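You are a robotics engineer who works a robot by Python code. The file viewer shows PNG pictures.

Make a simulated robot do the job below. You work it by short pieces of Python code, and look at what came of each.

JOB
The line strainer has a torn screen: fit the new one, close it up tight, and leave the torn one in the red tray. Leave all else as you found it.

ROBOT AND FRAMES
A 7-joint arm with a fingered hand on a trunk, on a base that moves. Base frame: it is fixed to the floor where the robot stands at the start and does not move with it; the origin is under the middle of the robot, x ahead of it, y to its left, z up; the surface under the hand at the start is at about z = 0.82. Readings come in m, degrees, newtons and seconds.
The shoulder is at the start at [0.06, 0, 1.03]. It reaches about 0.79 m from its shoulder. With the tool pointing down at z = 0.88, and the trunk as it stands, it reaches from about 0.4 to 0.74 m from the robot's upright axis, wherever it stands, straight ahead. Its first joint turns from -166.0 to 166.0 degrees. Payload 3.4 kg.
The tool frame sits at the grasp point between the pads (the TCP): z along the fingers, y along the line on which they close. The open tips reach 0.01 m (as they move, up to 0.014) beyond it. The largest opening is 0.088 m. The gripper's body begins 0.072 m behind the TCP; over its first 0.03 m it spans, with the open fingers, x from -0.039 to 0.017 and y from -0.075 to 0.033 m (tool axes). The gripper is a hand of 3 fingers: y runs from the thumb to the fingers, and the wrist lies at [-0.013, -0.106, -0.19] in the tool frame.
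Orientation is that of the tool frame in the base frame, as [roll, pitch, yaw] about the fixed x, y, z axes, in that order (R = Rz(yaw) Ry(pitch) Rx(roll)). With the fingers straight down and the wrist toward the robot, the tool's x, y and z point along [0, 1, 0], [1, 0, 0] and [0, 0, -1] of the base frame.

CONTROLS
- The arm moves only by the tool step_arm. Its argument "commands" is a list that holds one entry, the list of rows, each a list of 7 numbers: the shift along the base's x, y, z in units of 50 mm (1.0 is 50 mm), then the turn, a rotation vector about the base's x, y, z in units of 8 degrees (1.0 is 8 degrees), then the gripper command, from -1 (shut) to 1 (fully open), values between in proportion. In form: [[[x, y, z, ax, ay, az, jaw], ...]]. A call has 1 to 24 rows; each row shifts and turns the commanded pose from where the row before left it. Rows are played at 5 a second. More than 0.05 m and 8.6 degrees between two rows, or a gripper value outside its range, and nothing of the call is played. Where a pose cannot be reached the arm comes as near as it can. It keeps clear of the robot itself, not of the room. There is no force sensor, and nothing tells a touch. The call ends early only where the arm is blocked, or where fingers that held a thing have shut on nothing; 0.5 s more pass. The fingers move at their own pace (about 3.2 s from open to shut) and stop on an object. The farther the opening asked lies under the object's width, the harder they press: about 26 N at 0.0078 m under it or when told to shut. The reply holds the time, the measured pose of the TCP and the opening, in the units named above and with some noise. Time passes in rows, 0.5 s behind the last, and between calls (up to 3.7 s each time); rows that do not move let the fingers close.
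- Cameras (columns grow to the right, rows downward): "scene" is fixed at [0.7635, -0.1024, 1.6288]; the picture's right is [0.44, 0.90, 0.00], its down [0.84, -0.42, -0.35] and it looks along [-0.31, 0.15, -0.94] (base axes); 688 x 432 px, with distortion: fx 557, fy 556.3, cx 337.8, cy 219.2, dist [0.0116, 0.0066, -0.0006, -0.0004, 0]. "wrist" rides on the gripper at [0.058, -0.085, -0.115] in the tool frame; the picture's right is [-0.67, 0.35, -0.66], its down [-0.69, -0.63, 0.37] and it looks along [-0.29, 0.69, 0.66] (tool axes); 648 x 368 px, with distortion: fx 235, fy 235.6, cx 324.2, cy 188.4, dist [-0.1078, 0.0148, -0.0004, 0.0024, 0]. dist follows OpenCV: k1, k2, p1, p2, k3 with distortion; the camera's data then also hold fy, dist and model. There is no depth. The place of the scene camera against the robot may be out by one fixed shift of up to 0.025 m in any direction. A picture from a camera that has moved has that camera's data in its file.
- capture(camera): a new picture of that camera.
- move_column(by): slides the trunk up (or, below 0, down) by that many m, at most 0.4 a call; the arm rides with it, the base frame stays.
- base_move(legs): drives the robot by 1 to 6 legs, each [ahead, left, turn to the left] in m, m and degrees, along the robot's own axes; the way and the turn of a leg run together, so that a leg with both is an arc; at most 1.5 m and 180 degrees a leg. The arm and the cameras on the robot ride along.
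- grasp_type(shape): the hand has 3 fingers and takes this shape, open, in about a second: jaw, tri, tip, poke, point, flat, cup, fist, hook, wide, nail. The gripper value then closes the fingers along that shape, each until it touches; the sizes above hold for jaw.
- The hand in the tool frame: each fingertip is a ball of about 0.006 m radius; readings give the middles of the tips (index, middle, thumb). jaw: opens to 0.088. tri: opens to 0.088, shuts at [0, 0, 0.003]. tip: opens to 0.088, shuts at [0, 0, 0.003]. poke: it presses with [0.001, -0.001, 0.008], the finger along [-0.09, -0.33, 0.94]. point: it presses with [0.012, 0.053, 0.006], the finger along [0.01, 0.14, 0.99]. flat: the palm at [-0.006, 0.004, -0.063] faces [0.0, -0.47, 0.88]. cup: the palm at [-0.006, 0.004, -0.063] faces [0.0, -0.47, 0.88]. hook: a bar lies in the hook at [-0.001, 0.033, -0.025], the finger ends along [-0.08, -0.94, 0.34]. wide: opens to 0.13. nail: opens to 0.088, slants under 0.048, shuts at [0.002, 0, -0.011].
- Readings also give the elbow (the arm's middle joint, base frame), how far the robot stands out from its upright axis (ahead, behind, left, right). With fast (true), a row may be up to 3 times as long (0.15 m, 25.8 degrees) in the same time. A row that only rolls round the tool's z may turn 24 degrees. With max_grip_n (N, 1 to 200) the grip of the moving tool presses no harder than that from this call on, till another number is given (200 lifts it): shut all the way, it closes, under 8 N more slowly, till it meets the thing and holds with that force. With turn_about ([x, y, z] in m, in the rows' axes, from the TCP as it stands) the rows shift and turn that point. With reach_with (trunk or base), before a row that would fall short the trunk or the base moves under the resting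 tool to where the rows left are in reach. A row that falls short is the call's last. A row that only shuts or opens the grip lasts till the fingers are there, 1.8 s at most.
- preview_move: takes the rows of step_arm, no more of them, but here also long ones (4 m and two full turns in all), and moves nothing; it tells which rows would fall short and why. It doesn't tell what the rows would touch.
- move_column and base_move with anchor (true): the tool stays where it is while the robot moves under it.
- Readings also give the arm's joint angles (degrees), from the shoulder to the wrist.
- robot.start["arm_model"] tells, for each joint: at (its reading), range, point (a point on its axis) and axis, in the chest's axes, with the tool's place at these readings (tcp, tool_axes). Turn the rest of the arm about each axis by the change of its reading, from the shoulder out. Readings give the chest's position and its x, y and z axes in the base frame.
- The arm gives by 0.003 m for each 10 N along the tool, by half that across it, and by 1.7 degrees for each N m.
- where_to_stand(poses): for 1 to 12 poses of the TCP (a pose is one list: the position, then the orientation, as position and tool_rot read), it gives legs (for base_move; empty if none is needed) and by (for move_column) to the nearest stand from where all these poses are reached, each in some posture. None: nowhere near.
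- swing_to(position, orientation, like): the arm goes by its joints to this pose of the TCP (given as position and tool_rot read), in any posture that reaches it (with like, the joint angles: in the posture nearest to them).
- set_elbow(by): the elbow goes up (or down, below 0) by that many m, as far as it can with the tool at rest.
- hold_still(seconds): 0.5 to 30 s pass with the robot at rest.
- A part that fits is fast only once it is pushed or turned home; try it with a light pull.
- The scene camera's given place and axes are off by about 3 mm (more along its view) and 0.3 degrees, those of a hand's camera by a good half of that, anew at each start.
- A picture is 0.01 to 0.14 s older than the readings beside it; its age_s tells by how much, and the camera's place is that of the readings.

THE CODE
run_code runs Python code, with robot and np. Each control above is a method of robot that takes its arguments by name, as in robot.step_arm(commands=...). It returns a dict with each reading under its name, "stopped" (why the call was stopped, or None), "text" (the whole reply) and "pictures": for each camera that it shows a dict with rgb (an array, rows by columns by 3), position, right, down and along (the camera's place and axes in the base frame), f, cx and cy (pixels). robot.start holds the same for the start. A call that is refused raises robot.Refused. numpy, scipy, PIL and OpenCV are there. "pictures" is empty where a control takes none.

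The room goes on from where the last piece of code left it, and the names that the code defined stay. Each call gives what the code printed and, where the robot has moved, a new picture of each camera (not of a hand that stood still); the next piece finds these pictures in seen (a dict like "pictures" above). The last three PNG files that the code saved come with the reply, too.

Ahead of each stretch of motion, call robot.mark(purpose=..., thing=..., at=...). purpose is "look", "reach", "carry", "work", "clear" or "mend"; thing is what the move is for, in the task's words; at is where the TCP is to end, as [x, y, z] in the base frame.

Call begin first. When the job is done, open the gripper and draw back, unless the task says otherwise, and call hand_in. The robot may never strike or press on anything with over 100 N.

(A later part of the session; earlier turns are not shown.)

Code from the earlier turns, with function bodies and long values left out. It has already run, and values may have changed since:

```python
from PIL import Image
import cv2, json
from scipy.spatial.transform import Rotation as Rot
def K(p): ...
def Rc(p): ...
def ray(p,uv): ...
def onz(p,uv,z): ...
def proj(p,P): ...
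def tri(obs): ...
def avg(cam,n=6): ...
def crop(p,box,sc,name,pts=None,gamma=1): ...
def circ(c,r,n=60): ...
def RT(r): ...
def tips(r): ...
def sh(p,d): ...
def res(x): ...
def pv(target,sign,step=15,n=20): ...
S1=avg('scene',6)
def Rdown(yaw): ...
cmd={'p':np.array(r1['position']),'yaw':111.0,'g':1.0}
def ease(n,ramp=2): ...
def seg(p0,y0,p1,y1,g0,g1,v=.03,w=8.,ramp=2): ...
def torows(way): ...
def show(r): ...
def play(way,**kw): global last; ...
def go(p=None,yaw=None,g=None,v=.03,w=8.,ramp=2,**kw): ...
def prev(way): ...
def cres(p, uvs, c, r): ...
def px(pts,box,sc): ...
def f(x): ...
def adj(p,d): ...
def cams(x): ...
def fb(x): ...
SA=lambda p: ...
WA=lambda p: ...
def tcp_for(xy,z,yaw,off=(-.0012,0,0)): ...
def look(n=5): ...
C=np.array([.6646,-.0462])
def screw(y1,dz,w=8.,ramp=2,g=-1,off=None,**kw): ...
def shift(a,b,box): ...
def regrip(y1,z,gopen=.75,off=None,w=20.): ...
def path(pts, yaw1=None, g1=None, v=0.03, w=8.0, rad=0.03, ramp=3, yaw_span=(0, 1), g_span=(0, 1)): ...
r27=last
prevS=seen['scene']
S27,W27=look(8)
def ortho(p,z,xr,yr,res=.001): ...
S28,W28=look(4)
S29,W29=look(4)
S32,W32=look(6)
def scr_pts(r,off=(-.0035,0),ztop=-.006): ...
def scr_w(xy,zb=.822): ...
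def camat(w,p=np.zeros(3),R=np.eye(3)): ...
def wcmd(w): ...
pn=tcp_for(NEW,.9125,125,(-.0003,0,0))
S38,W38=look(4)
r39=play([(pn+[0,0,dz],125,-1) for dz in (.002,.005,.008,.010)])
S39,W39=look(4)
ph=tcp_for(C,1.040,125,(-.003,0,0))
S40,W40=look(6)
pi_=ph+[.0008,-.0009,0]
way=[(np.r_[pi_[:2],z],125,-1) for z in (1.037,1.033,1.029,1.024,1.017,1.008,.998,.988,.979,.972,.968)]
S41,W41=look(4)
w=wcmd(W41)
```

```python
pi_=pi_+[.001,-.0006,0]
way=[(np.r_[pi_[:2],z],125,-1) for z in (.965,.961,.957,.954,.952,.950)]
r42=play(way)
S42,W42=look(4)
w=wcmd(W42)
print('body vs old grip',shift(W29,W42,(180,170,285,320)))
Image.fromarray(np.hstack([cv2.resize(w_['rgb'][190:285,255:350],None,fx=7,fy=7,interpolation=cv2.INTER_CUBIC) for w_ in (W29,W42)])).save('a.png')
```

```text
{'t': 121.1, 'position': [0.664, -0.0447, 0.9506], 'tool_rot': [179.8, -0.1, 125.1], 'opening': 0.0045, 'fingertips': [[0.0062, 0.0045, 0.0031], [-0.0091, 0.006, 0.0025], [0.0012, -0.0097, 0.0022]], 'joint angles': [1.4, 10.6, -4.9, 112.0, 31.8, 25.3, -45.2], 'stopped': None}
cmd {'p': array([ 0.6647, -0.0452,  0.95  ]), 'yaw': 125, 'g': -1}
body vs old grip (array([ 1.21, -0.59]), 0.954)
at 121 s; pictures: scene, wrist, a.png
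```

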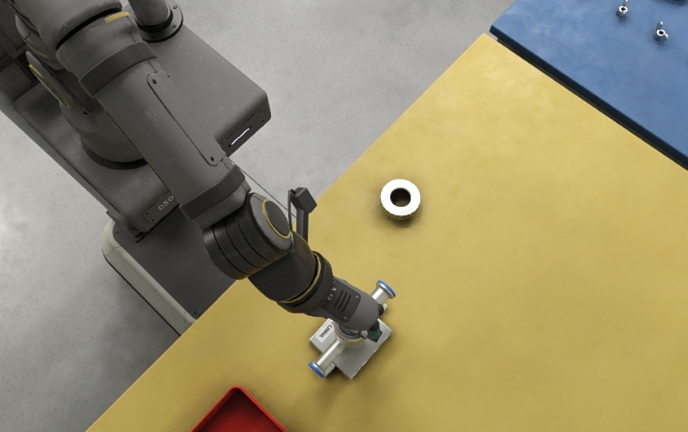

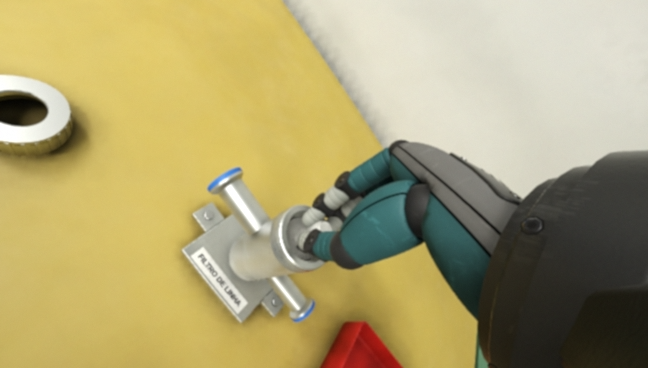

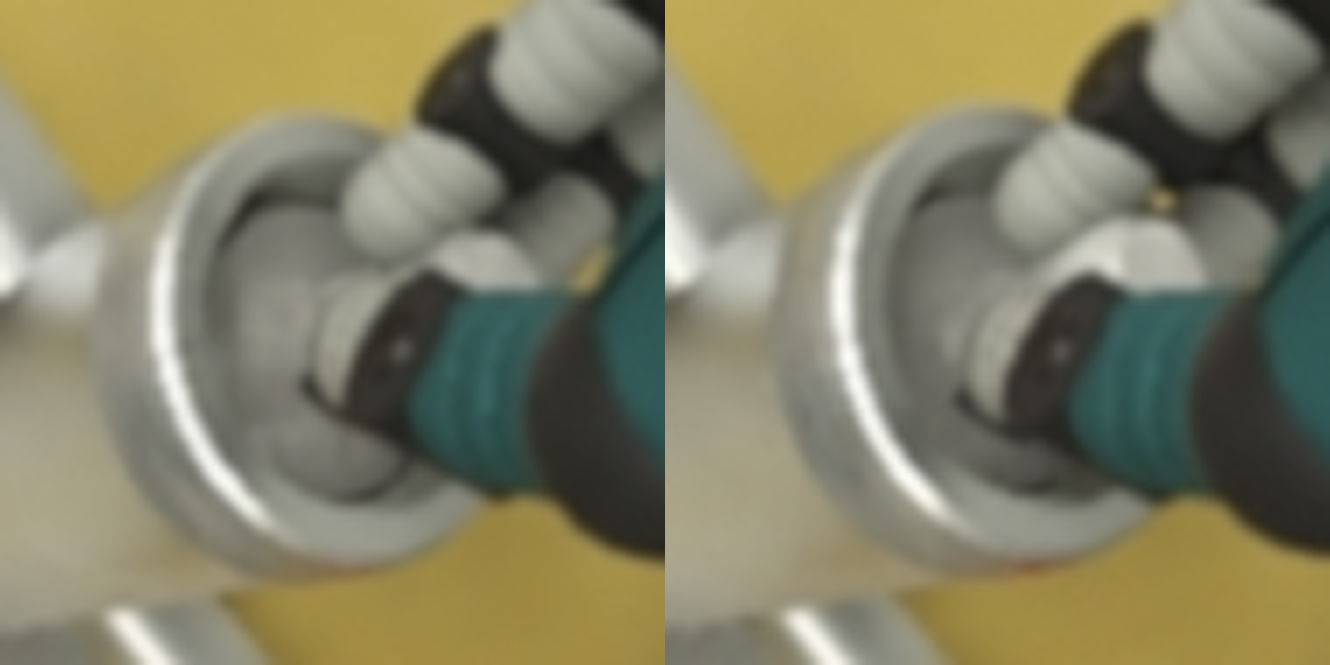

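```python
robot.mark(purpose="work",thing="new screen (press home)",at=[*pi_[:2],.948])
r43=play([(np.r_[pi_[:2],.948],125,-1)])
S43,W43=look(3)
print('body',shift(W42,W43,(262,200,290,270)),'stem',shift(W42,W43,(313,219,332,230)))
robot.mark(purpose="clear",thing="new screen",at=[.652,-.039,1.009])
q=np.r_[pi_[:2],.951]
r44=play([(q,125,-.9),(q,125,-.6)]+[(q+[0,0,.004],125,-.55)])
S44,W44=look(4)
Image.fromarray(np.hstack([cv2.resize(w_['rgb'][190:285,255:350],None,fx=7,fy=7,interpolation=cv2.INTER_CUBIC) for w_ in (W28,W44)])).save('a.png')
print('rim',shift(W28,W44,(262,200,286,270)),'stem',shift(W28,W44,(308,222,332,240)))
```

```text
{'t': 121.6, 'position': [0.6643, -0.0444, 0.9504], 'tool_rot': [179.7, 0.0, 125.1], 'opening': 0.0045, 'fingertips': [[0.0062, 0.0045, 0.0031], [-0.0091, 0.006, 0.0025], [0.0012, -0.0097, 0.0022]], 'joint angles': [1.5, 10.6, -4.8, 112.2, 32.0, 25.0, -45.4], 'stopped': None}
cmd {'p': array([ 0.6647, -0.0452,  0.948 ]), 'yaw': 125, 'g': -1}
body (array([ 0.74, -0.21]), 0.991) stem (array([ 0.62, -0.09]), 0.984)
{'t': 123.3, 'position': [0.6644, -0.0447, 0.955], 'tool_rot': [179.8, -0.1, 125.2], 'opening': 0.0195, 'fingertips': [[0.0051, 0.0138, 0.0036], [-0.0101, 0.0146, 0.0031], [-0.0002, -0.0163, 0.0035]], 'joint angles': [1.3, 10.3, -5.1, 111.7, 31.1, 25.9, -44.4], 'stopped': None}
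cmd {'p': array([ 0.6647, -0.0452,  0.955 ]), 'yaw': 125, 'g': -0.55}
rim (array([-0.24,  0.  ]), 0.988) stem (array([-0.07, -0.26]), 0.917)
at 123 s; pictures: scene, wrist, a.png
```

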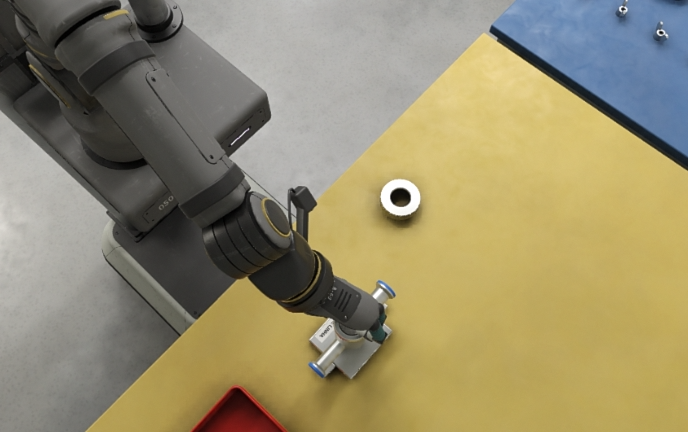

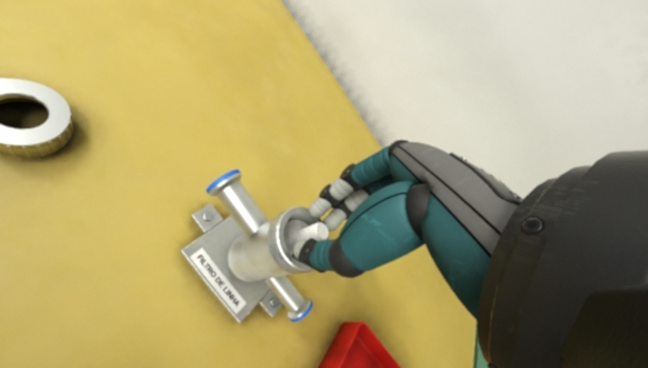

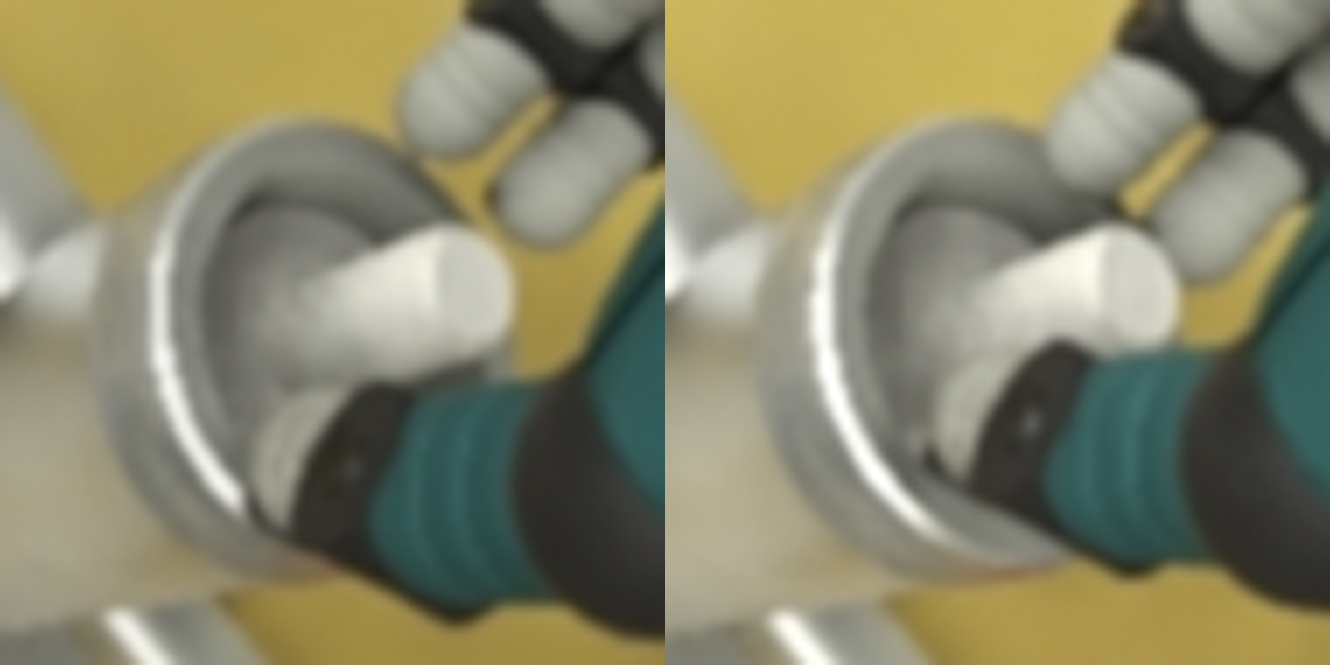

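```python
B0=np.array([.1797,-.2326,0]);RB=Rot.from_euler('z',21,degrees=True)
r2w=lambda p: RB.apply(p)+B0
w2r=lambda p: RB.inv().apply(np.array(p)-B0)
for n,uv,z in [('chest FR',(138,229),.875),('chest FL',(266,93),.875),('neck',(156,17),.875),('base RR',(104,245),.25),('edge',(85,431),.8235),('edge',(483,33),.8235)]: print(n,w2r(onz(S32,uv,z)))
print('cover seen',w2r(onz(S27,(272,314),.845)))
mask=np.zeros((368,648),np.uint8)
cv2.fillPoly(mask,[np.array([(290,255),(310,205),(345,160),(400,138),(455,152),(520,198),(600,152),(648,150),(648,368),(485,368),(470,315),(425,245),(350,282)])],1)
def hitbox(o,P,lo,hi):
    d=P-o;d[np.abs(d)<1e-9]=1e-9
    t0=(np.array(lo)-o)/d;t1=(np.array(hi)-o)/d
    a=np.minimum(t0,t1).max(1);b=np.maximum(t0,t1).min(1);return (a<b)&(b>0)&(a<1)
gx,gy=np.meshgrid(np.arange(1.2,-.5,-.02),np.arange(1.,-1.,-.02),indexing='ij');FP=np.c_[gx.ravel(),gy.ravel(),np.full(gx.size,.02)]
BOX=[([.34,-1.5,.78],[1.2,1.5,.823]),([-.245,-.24,.04],[.245,.24,.25]),([-.2,-.1,.8],[.17,.22,.875]),([-.22,-.11,.2],[-.08,.11,1.2])]
def vis(cam,m=None):
    Pw=r2w(FP);Q=(Pw-cam['position'])@Rc(cam).T;uv=proj(cam,Pw);H,Wd=cam['rgb'].shape[:2]
    ok=(Q[:,2]>.05)&(uv[:,0]>=0)&(uv[:,0]<Wd-1)&(uv[:,1]>=0)&(uv[:,1]<H-1)
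    if m is not None: ok[ok]&=m[uv[ok,1].astype(int),uv[ok,0].astype(int)]==0
    o_=w2r(cam['position'])
    for lo,hi in BOX: ok&=~hitbox(o_,FP,lo,hi)
    return ok
prior=np.exp(-((FP[:,0]-.28)**2+(FP[:,1]+.03)**2)/(2*.28**2))*~vis(S32)*~((abs(FP[:,0])<.245)&(abs(FP[:,1])<.24));prior/=prior.sum()
out=[]
for x in (.1,.18,.24):
  for y in (-.5,-.4,.4,.5):
    for z in (.9,1.0):
      for yw in range(-20,250,20):
        cam=camat(W44,r2w([x,y,z]),Rdown(yw).as_matrix());out.append((round(float(prior[vis(cam,mask)].sum()),3),x,y,z,yw))
out.sort(reverse=True);print(out[:10]);print([o_ for o_ in out if o_[2]>0][:8]);print([o_ for o_ in out if o_[2]<0][:8])
```

```text
chest FR [ 0.2022 -0.0976  0.875 ]
chest FL [0.1769 0.1838 0.875 ]
neck [-0.0589  0.1644  0.875 ]
base RR [-0.1519 -0.1845  0.25  ]
edge [ 0.3432 -0.3316  0.8235]
edge [0.3413 0.5433 0.8235]
cover seen [ 0.4213 -0.0538  0.845 ]
[(0.871, 0.24, -0.4, 0.9, 140), (0.871, 0.24, -0.5, 0.9, 160), (0.871, 0.24, -0.5, 0.9, 140), (0.861, 0.24, -0.4, 0.9, 160), (0.854, 0.24, -0.5, 0.9, 180), (0.851, 0.18, -0.5, 0.9, 140), (0.851, 0.1, 0.5, 0.9, 20), (0.849, 0.18, -0.4, 0.9, 140), (0.847, 0.18, -0.5, 1.0, 140), (0.846, 0.24, -0.4, 0.9, 120)]
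[(0.851, 0.1, 0.5, 0.9, 20), (0.84, 0.1, 0.4, 0.9, 20), (0.835, 0.1, 0.5, 1.0, 40), (0.835, 0.1, 0.5, 0.9, 40), (0.831, 0.18, 0.5, 0.9, 40), (0.827, 0.18, 0.4, 0.9, 40), (0.827, 0.1, 0.4, 0.9, 40), (0.812, 0.1, 0.4, 1.0, 40)]
[(0.871, 0.24, -0.4, 0.9, 140), (0.871, 0.24, -0.5, 0.9, 160), (0.871, 0.24, -0.5, 0.9, 140), (0.861, 0.24, -0.4, 0.9, 160), (0.854, 0.24, -0.5, 0.9, 180), (0.851, 0.18, -0.5, 0.9, 140), (0.849, 0.18, -0.4, 0.9, 140), (0.847, 0.18, -0.5, 1.0, 140)]
at 123 s; pictures: none, as the robot has not moved
```

```python
pl=r2w([.24,-.42,.97])
robot.mark(purpose="mend",thing="line strainer's cover (find it on the floor)",at=list(pl))
way=path([[.664,-.045,1.03],r2w([.40,-.27,1.03]),pl],yaw1=135,g1=.6,v=.04,rad=.08,yaw_span=(.15,1),g_span=(.1,.8))
prev(way);print(len(way))
r45=play(way)
S45,W45=look(8)
crop(W45,(0,0,648,368),2,'a.png')
```

```text
every row is in reach
18
{'t': 128.1, 'position': [0.5542, -0.5366, 0.9693], 'tool_rot': [179.8, 0.1, 135.2], 'opening': 0.071, 'fingertips': [[0.0046, 0.0413, 0.0042], [-0.01, 0.0409, 0.0029], [0.0, -0.0423, 0.0023]], 'joint angles': [57.5, 38.7, -33.9, 73.4, 54.4, 91.6, -119.8], 'stopped': None}
cmd {'p': array([ 0.5543, -0.5387,  0.97  ]), 'yaw': np.float64(135.0), 'g': np.float64(0.5999999999999999)}
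at 128 s; pictures: scene, wrist, a.png
```

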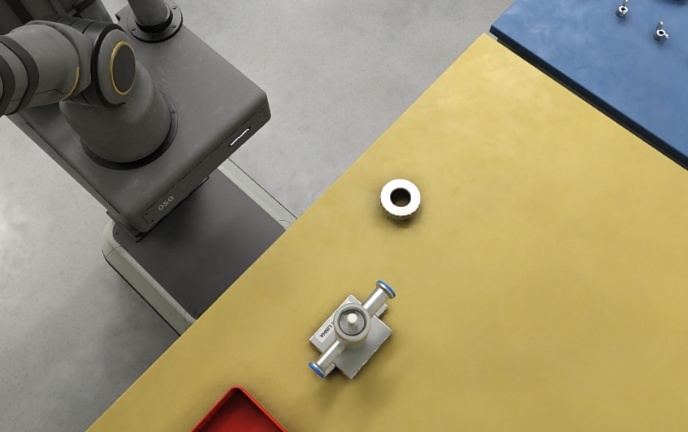

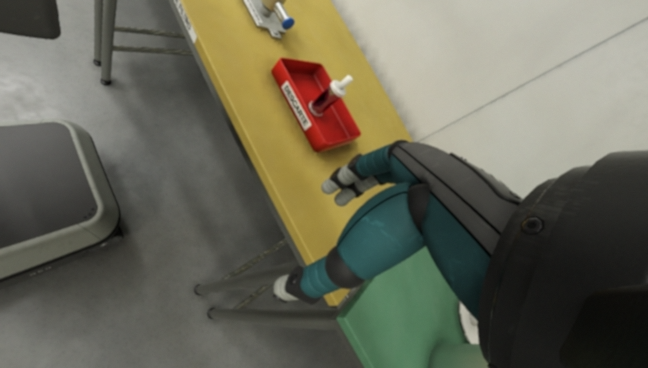

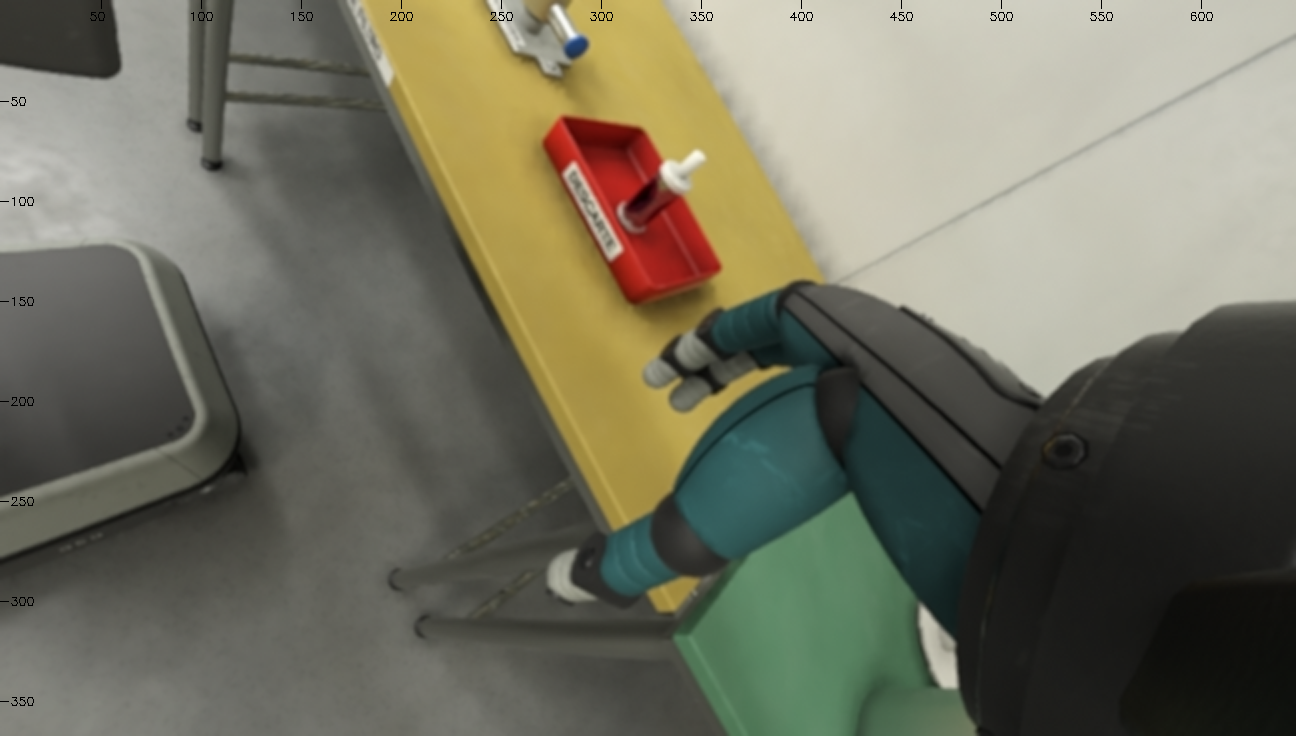

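```python
def inrobot(p):
    q=dict(p);q['position']=w2r(p['position'])
    for k in('right','down','along'): q[k]=RB.inv().apply(np.array(p[k],float))
    return q
crop(W45,(0,0,340,368),3,'a.png',gamma=.6)
a=np.hstack([ortho(inrobot(W45),.02,(-1.2,1.5),(-1.1,1.1),.003),ortho(inrobot(S45),.02,(-1.2,1.5),(-1.1,1.1),.003)])
Image.fromarray((255*(a/255)**.7).astype(np.uint8)).save('b.png')
d=np.abs(S45['rgb'].astype(float)-S1['rgb']).clip(0,42)*6
Image.fromarray(d.astype(np.uint8)).resize((1376,864)).save('c.png')
```

```text
at 128 s; pictures: a.png, b.png, c.png
```

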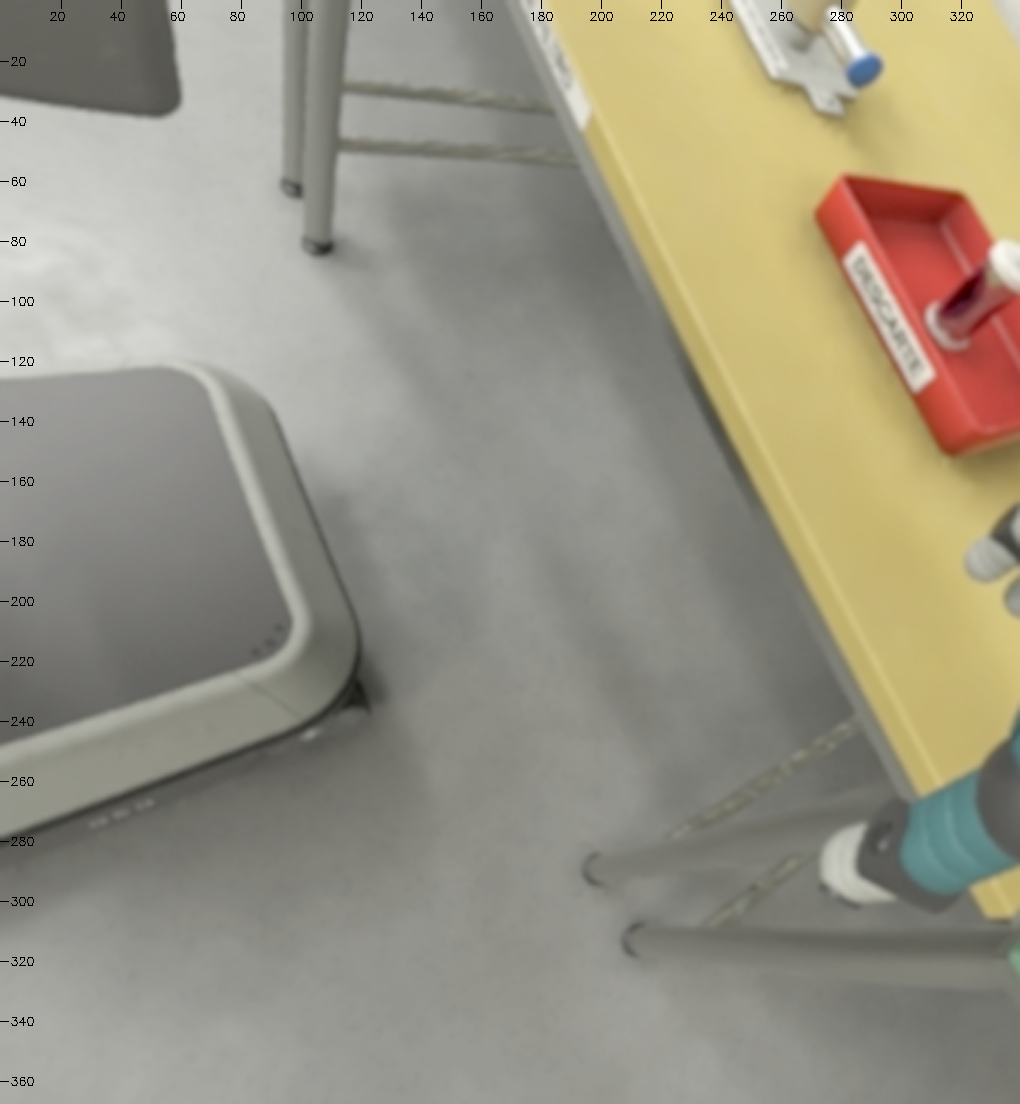

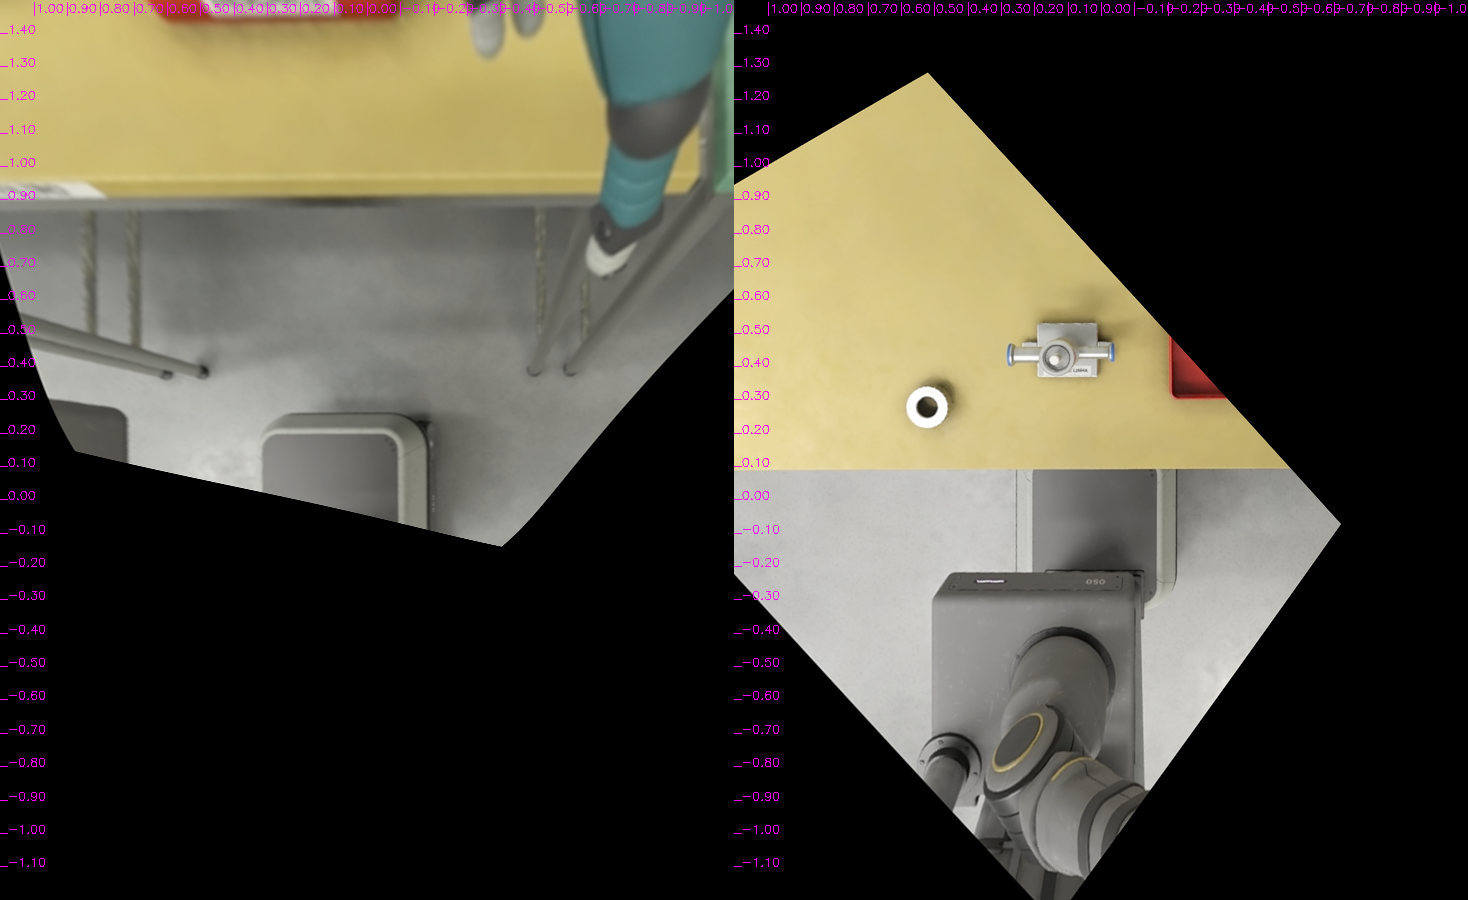

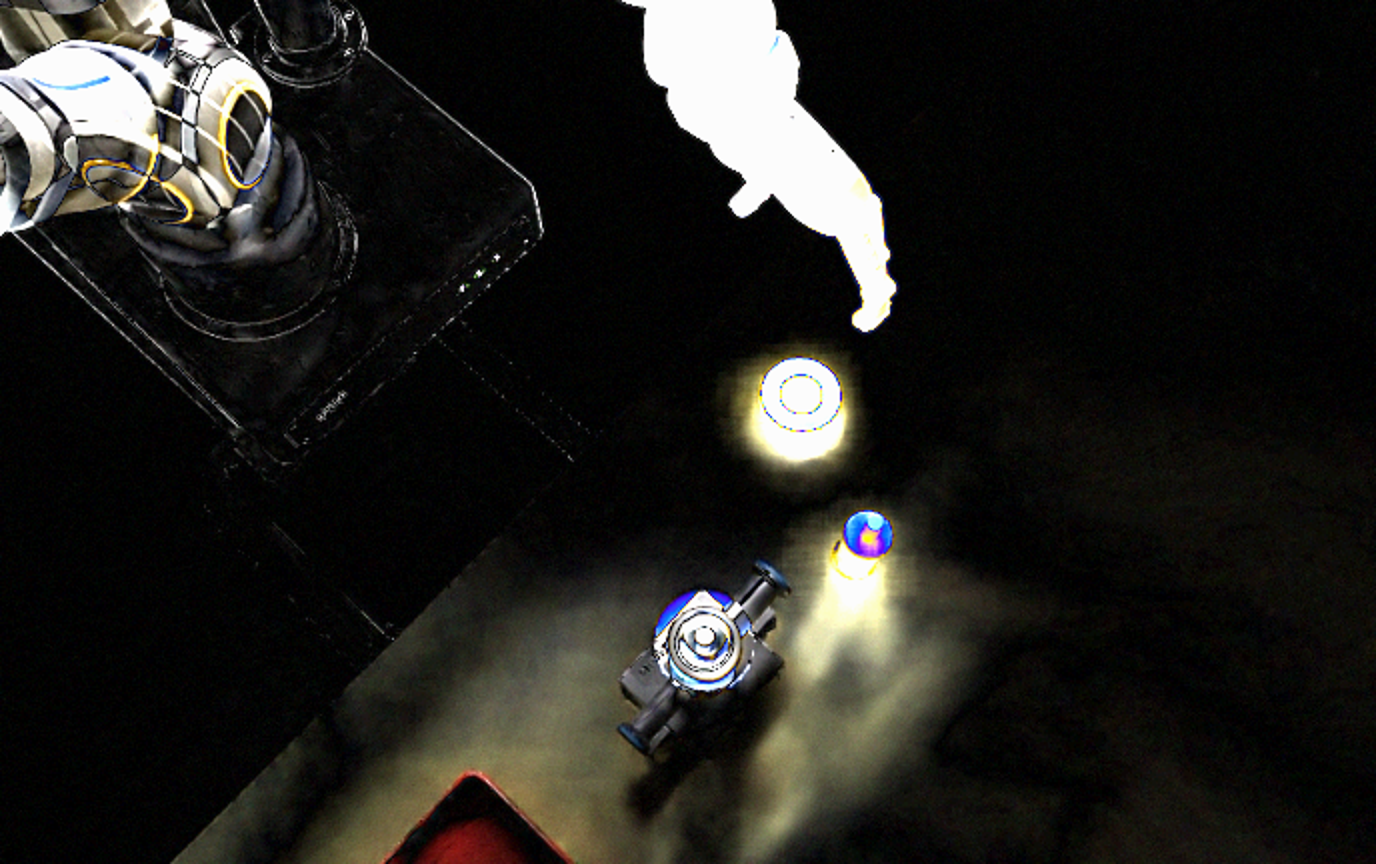

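```python
robot.mark(purpose="mend",thing="line strainer's cover (uncover the floor under the base)",at=list(r2w([-.14,-.42,.97])))
r46=robot.base_move(legs=[[-.38,0,0]]);last=r46
print(r46['text'])
cmd.update(p=np.array(r46['position']),yaw=r46['tool_rot'][2])
S46,W46=look(8)
crop(W46,(0,0,648,368),2,'a.png',gamma=.7)
crop(S46,(0,0,400,432),3,'b.png',gamma=.7)
```

```text
t: 130.6
position: [0.1982, -0.6738, 0.9696]
tool_rot: [179.8, 0.1, 135.2]
opening: 0.071
shape: jaw
fingertips: [[0.0046, 0.0413, 0.0042], [-0.01, 0.0409, 0.0029], [0.0, -0.0423, 0.0023]]
joint angles: [57.5, 38.8, -33.8, 73.4, 54.4, 91.6, -119.7]
elbow: [0.0148, -0.4731, 1.2165]
trunk travel left (down, up): [-0.502, 0.088]
robot x, y, heading: [-0.1791, -0.3685, 20.9]
stands out: [0.305, 0.245, 0.273, 0.522]
chest position: [-0.1772, -0.3698, 1.0291]
chest axes: [[0.9336, 0.3583, 0.0], [-0.3583, 0.9336, 0.0003], [0.0001, -0.0003, 1.0]]
at 131 s; pictures: scene, wrist, a.png, b.png
```

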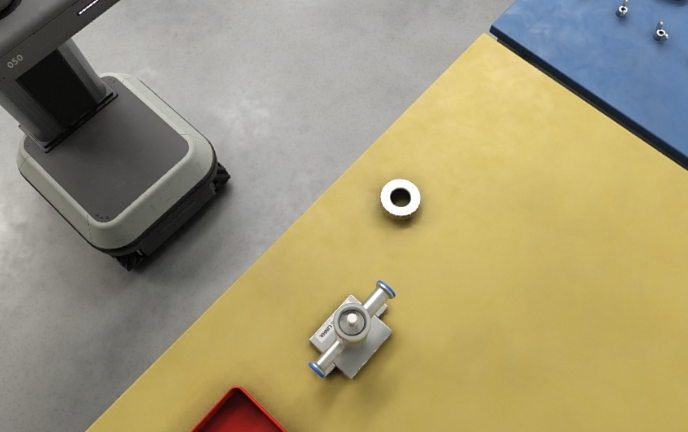

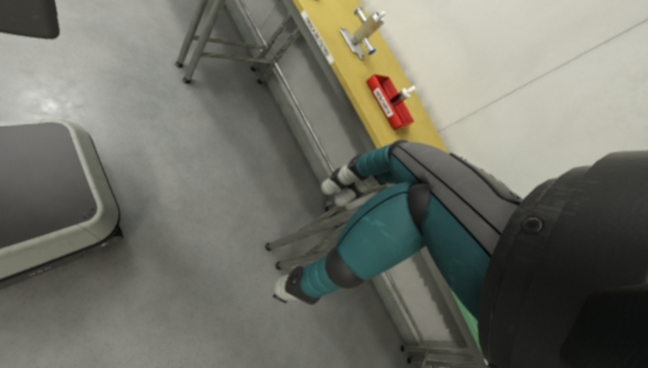

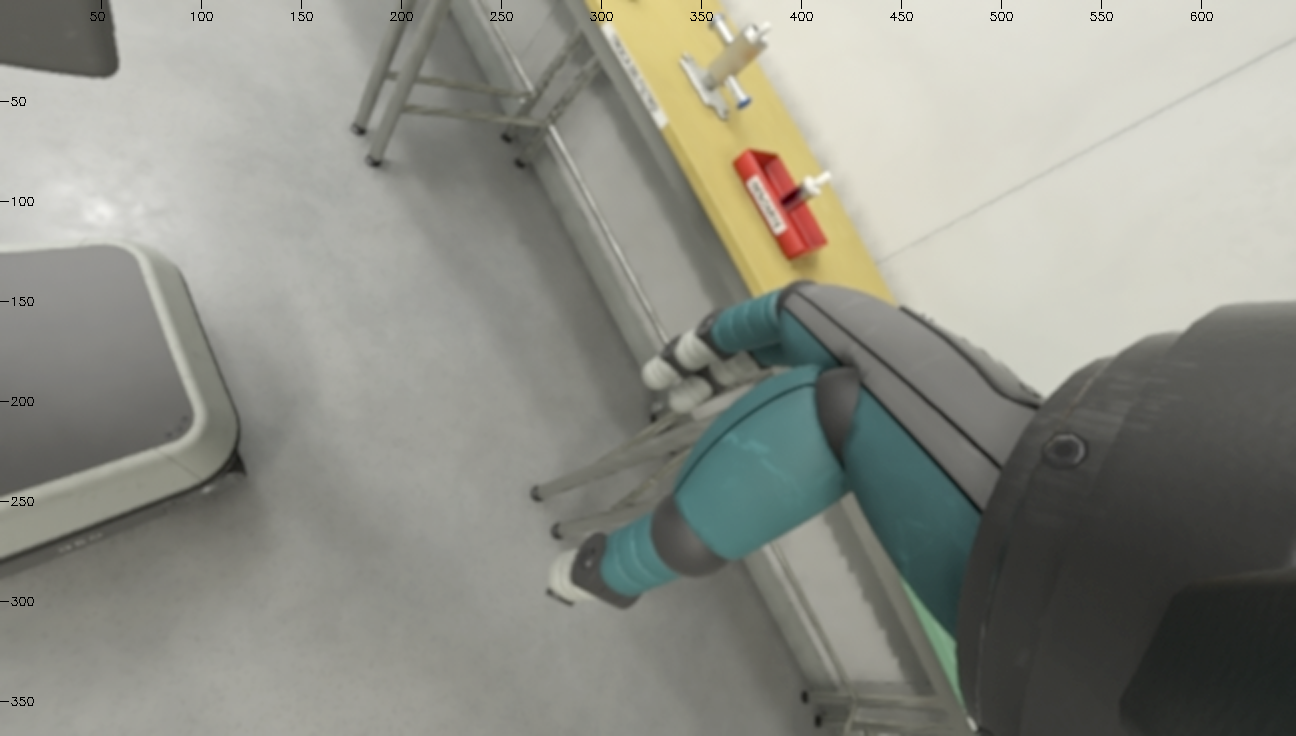

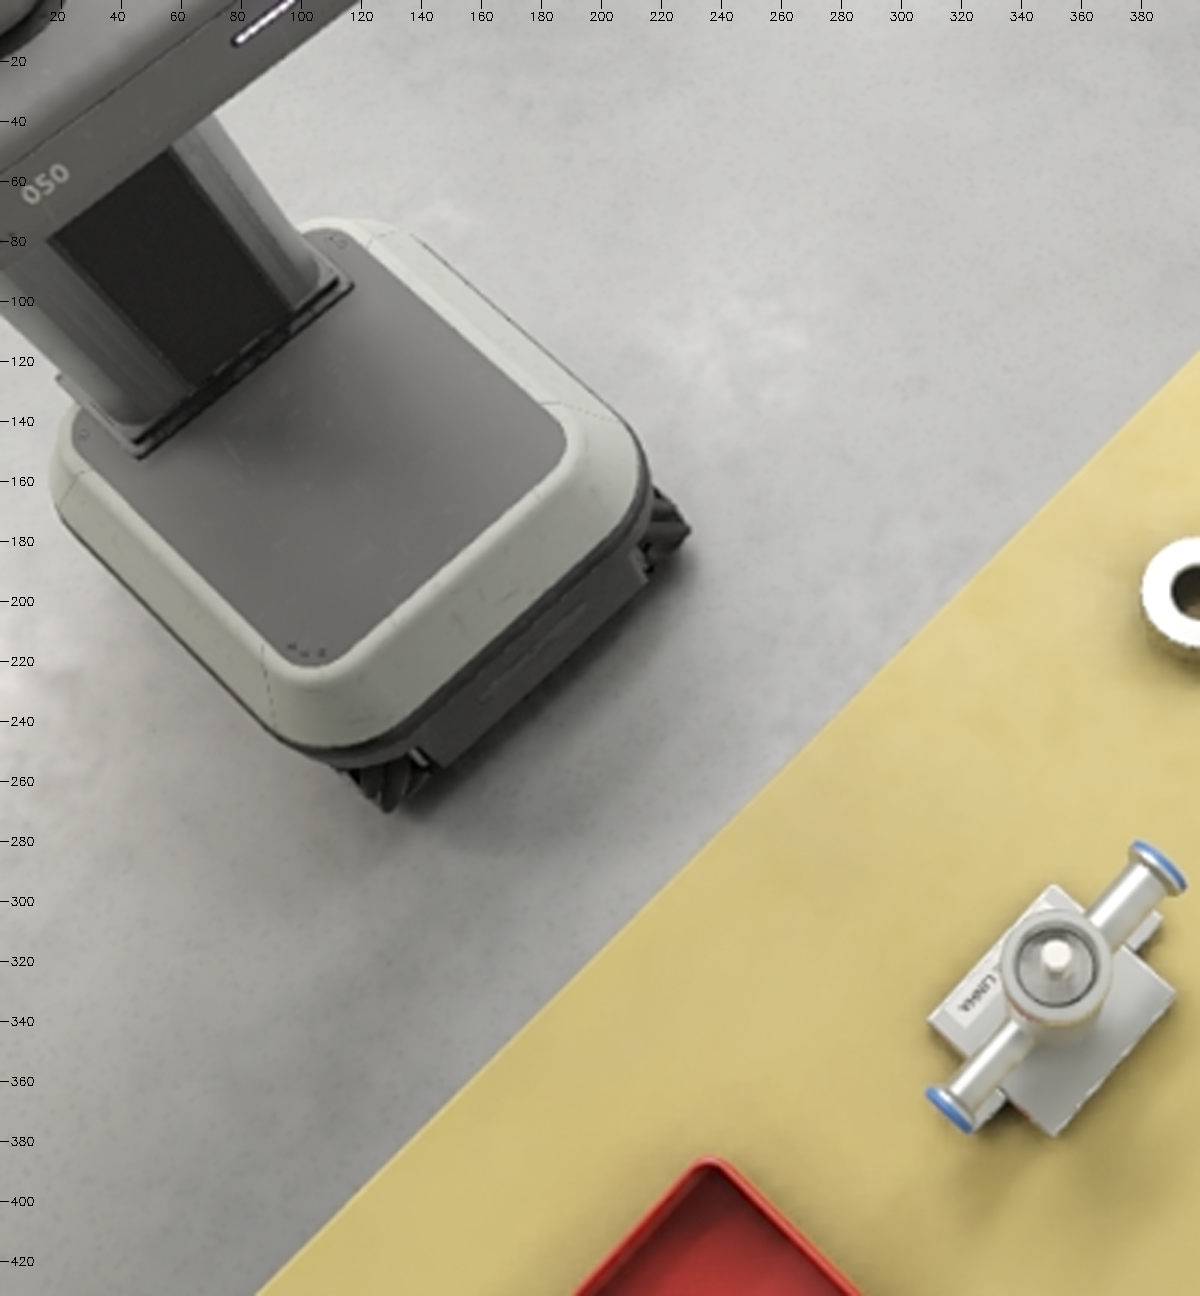

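```python
print({k:v['age_s'] for k,v in r27['pictures'].items()},prevS['age_s'])
if r27['pictures']:
    a=r27['pictures']['scene']['rgb'][250:400,200:400];b=prevS['rgb'][250:400,200:400]
    Image.fromarray(cv2.resize(np.hstack([a,b]),None,fx=4,fy=4,interpolation=cv2.INTER_CUBIC)).save('a.png')
    crop(r27['pictures']['wrist'],(100,250,350,368),4,'b.png')
print(tri([(SA(prevS),(281.3,312.5)),(W27,(212.5,356.5))]))
for z in (.845,.86,.88): print(w2r(onz(SA(prevS),(281.3,312.5),z)),w2r(onz(W27,(212.5,356.5),z)))
a=np.hstack([ortho(inrobot(W46),.02,(-1.5,1.3),(-1.3,1.3),.0035),ortho(inrobot(S46),.02,(-1.5,1.3),(-1.3,1.3),.0035)])
Image.fromarray((255*(a/255)**.7).astype(np.uint8)).save('c.png')
```

```text
{} 0.053
(array([ 0.6022, -0.1173,  0.8671]), [array([1.6, 0.2]), array([-0.5,  2.7])])
[ 0.4294 -0.0435  0.845 ] [ 0.4399 -0.0501  0.845 ]
[ 0.4325 -0.0445  0.86  ] [ 0.4383 -0.0449  0.86  ]
[ 0.4365 -0.046   0.88  ] [ 0.4361 -0.0378  0.88  ]
at 131 s; pictures: c.png
```

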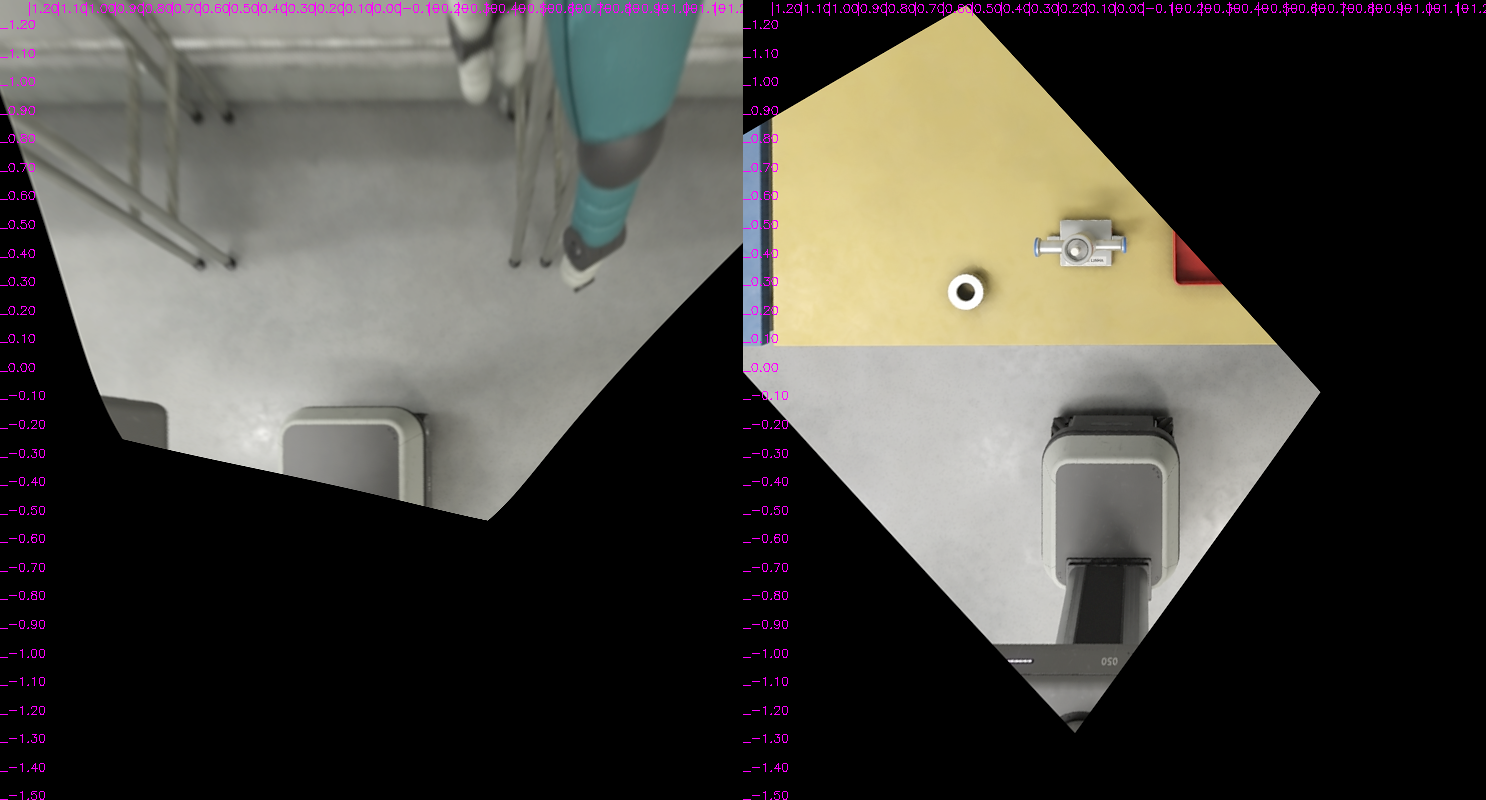

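```python
robot.mark(purpose="mend",thing="line strainer's cover (find it on the floor)",at=list(cmd['p']))
r47=go(yaw=75,w=14)
S47,W47=look(8)
crop(W47,(0,0,648,368),2,'a.png',gamma=.7)
a=ortho(inrobot(W47),.02,(-1.5,1.3),(-2.3,1.3),.0035)
Image.fromarray((255*(a/255)**.7).astype(np.uint8)).save('c.png')
```

```text
{'t': 132.7, 'position': [0.1973, -0.6746, 0.9704], 'tool_rot': [179.8, 0.1, 74.9], 'opening': 0.071, 'fingertips': [[0.0046, 0.0413, 0.0042], [-0.01, 0.0409, 0.0029], [0.0, -0.0423, 0.0023]], 'joint angles': [36.9, 16.0, -44.6, 106.3, 53.7, 44.8, -75.5], 'stopped': None}
cmd {'p': array([ 0.1982, -0.6738,  0.9696]), 'yaw': np.float64(75.0), 'g': np.float64(0.5999999999999999)}
at 133 s; pictures: scene, wrist, a.png, c.png
```

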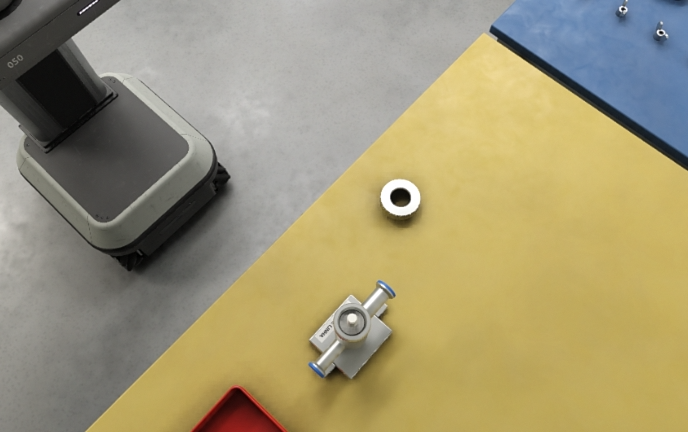

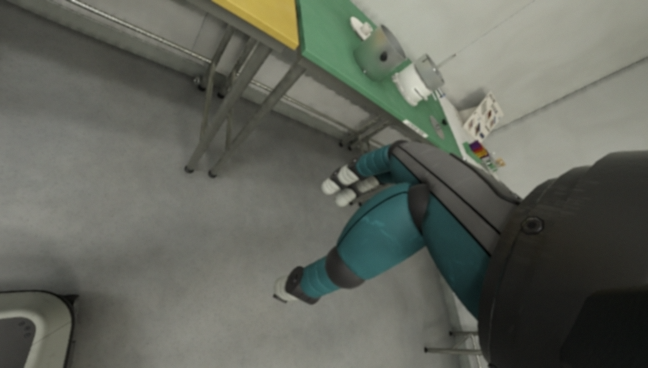

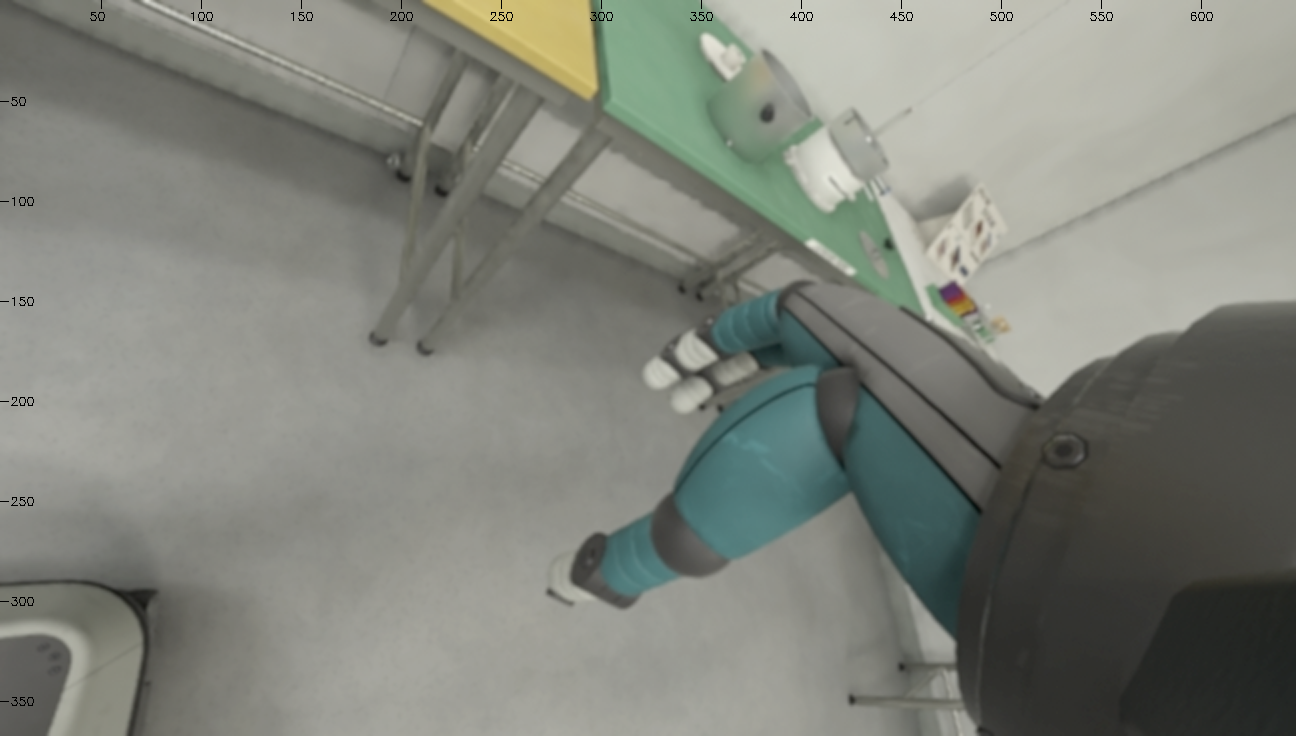

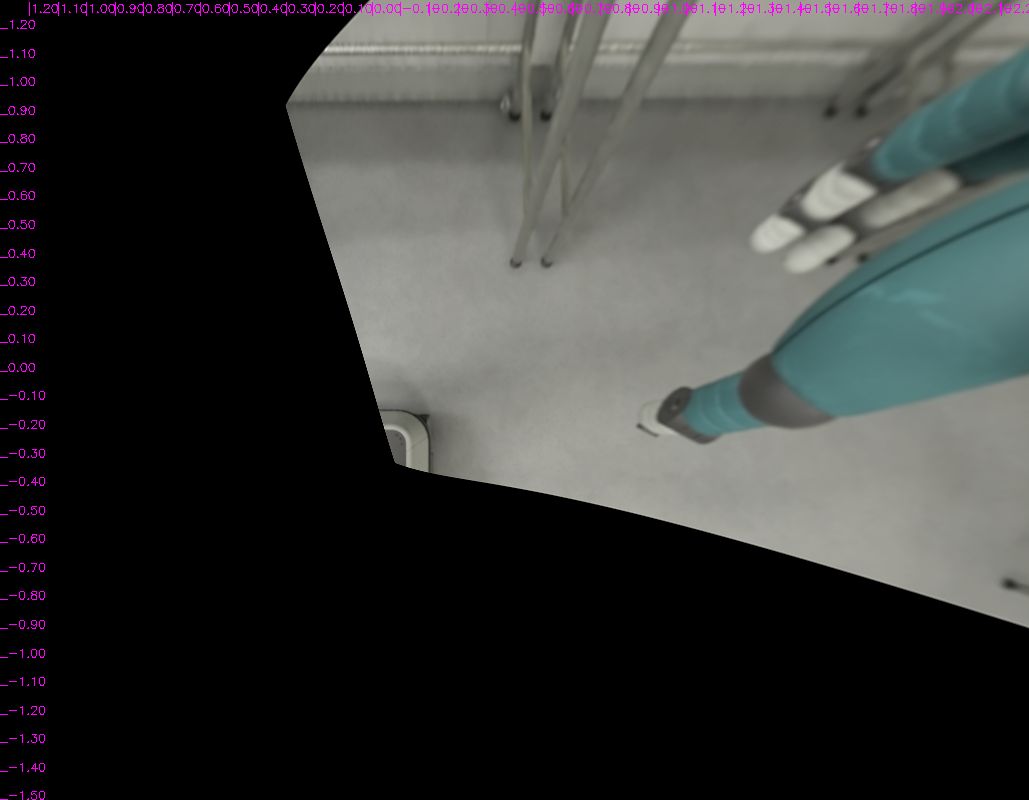

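```python
W47=WA(avg('wrist',20))
crop(W47,(170,55,235,105),16,'a.png',gamma=.6)
crop(W46,(300,175,365,225),16,'b.png',gamma=.6)
for n,uv,z in [('obj',(197,80),.022),('rear leg',(201,87),.01),('front leg',(188.5,170),.005)]: print(n,w2r(onz(W47,uv,z)))
```

```text
obj [ 0.938  -0.4697  0.022 ]
rear leg [ 0.9107 -0.4994  0.01  ]
front leg [ 0.3842 -0.506   0.005 ]
at 133 s; pictures: a.png, b.png
```

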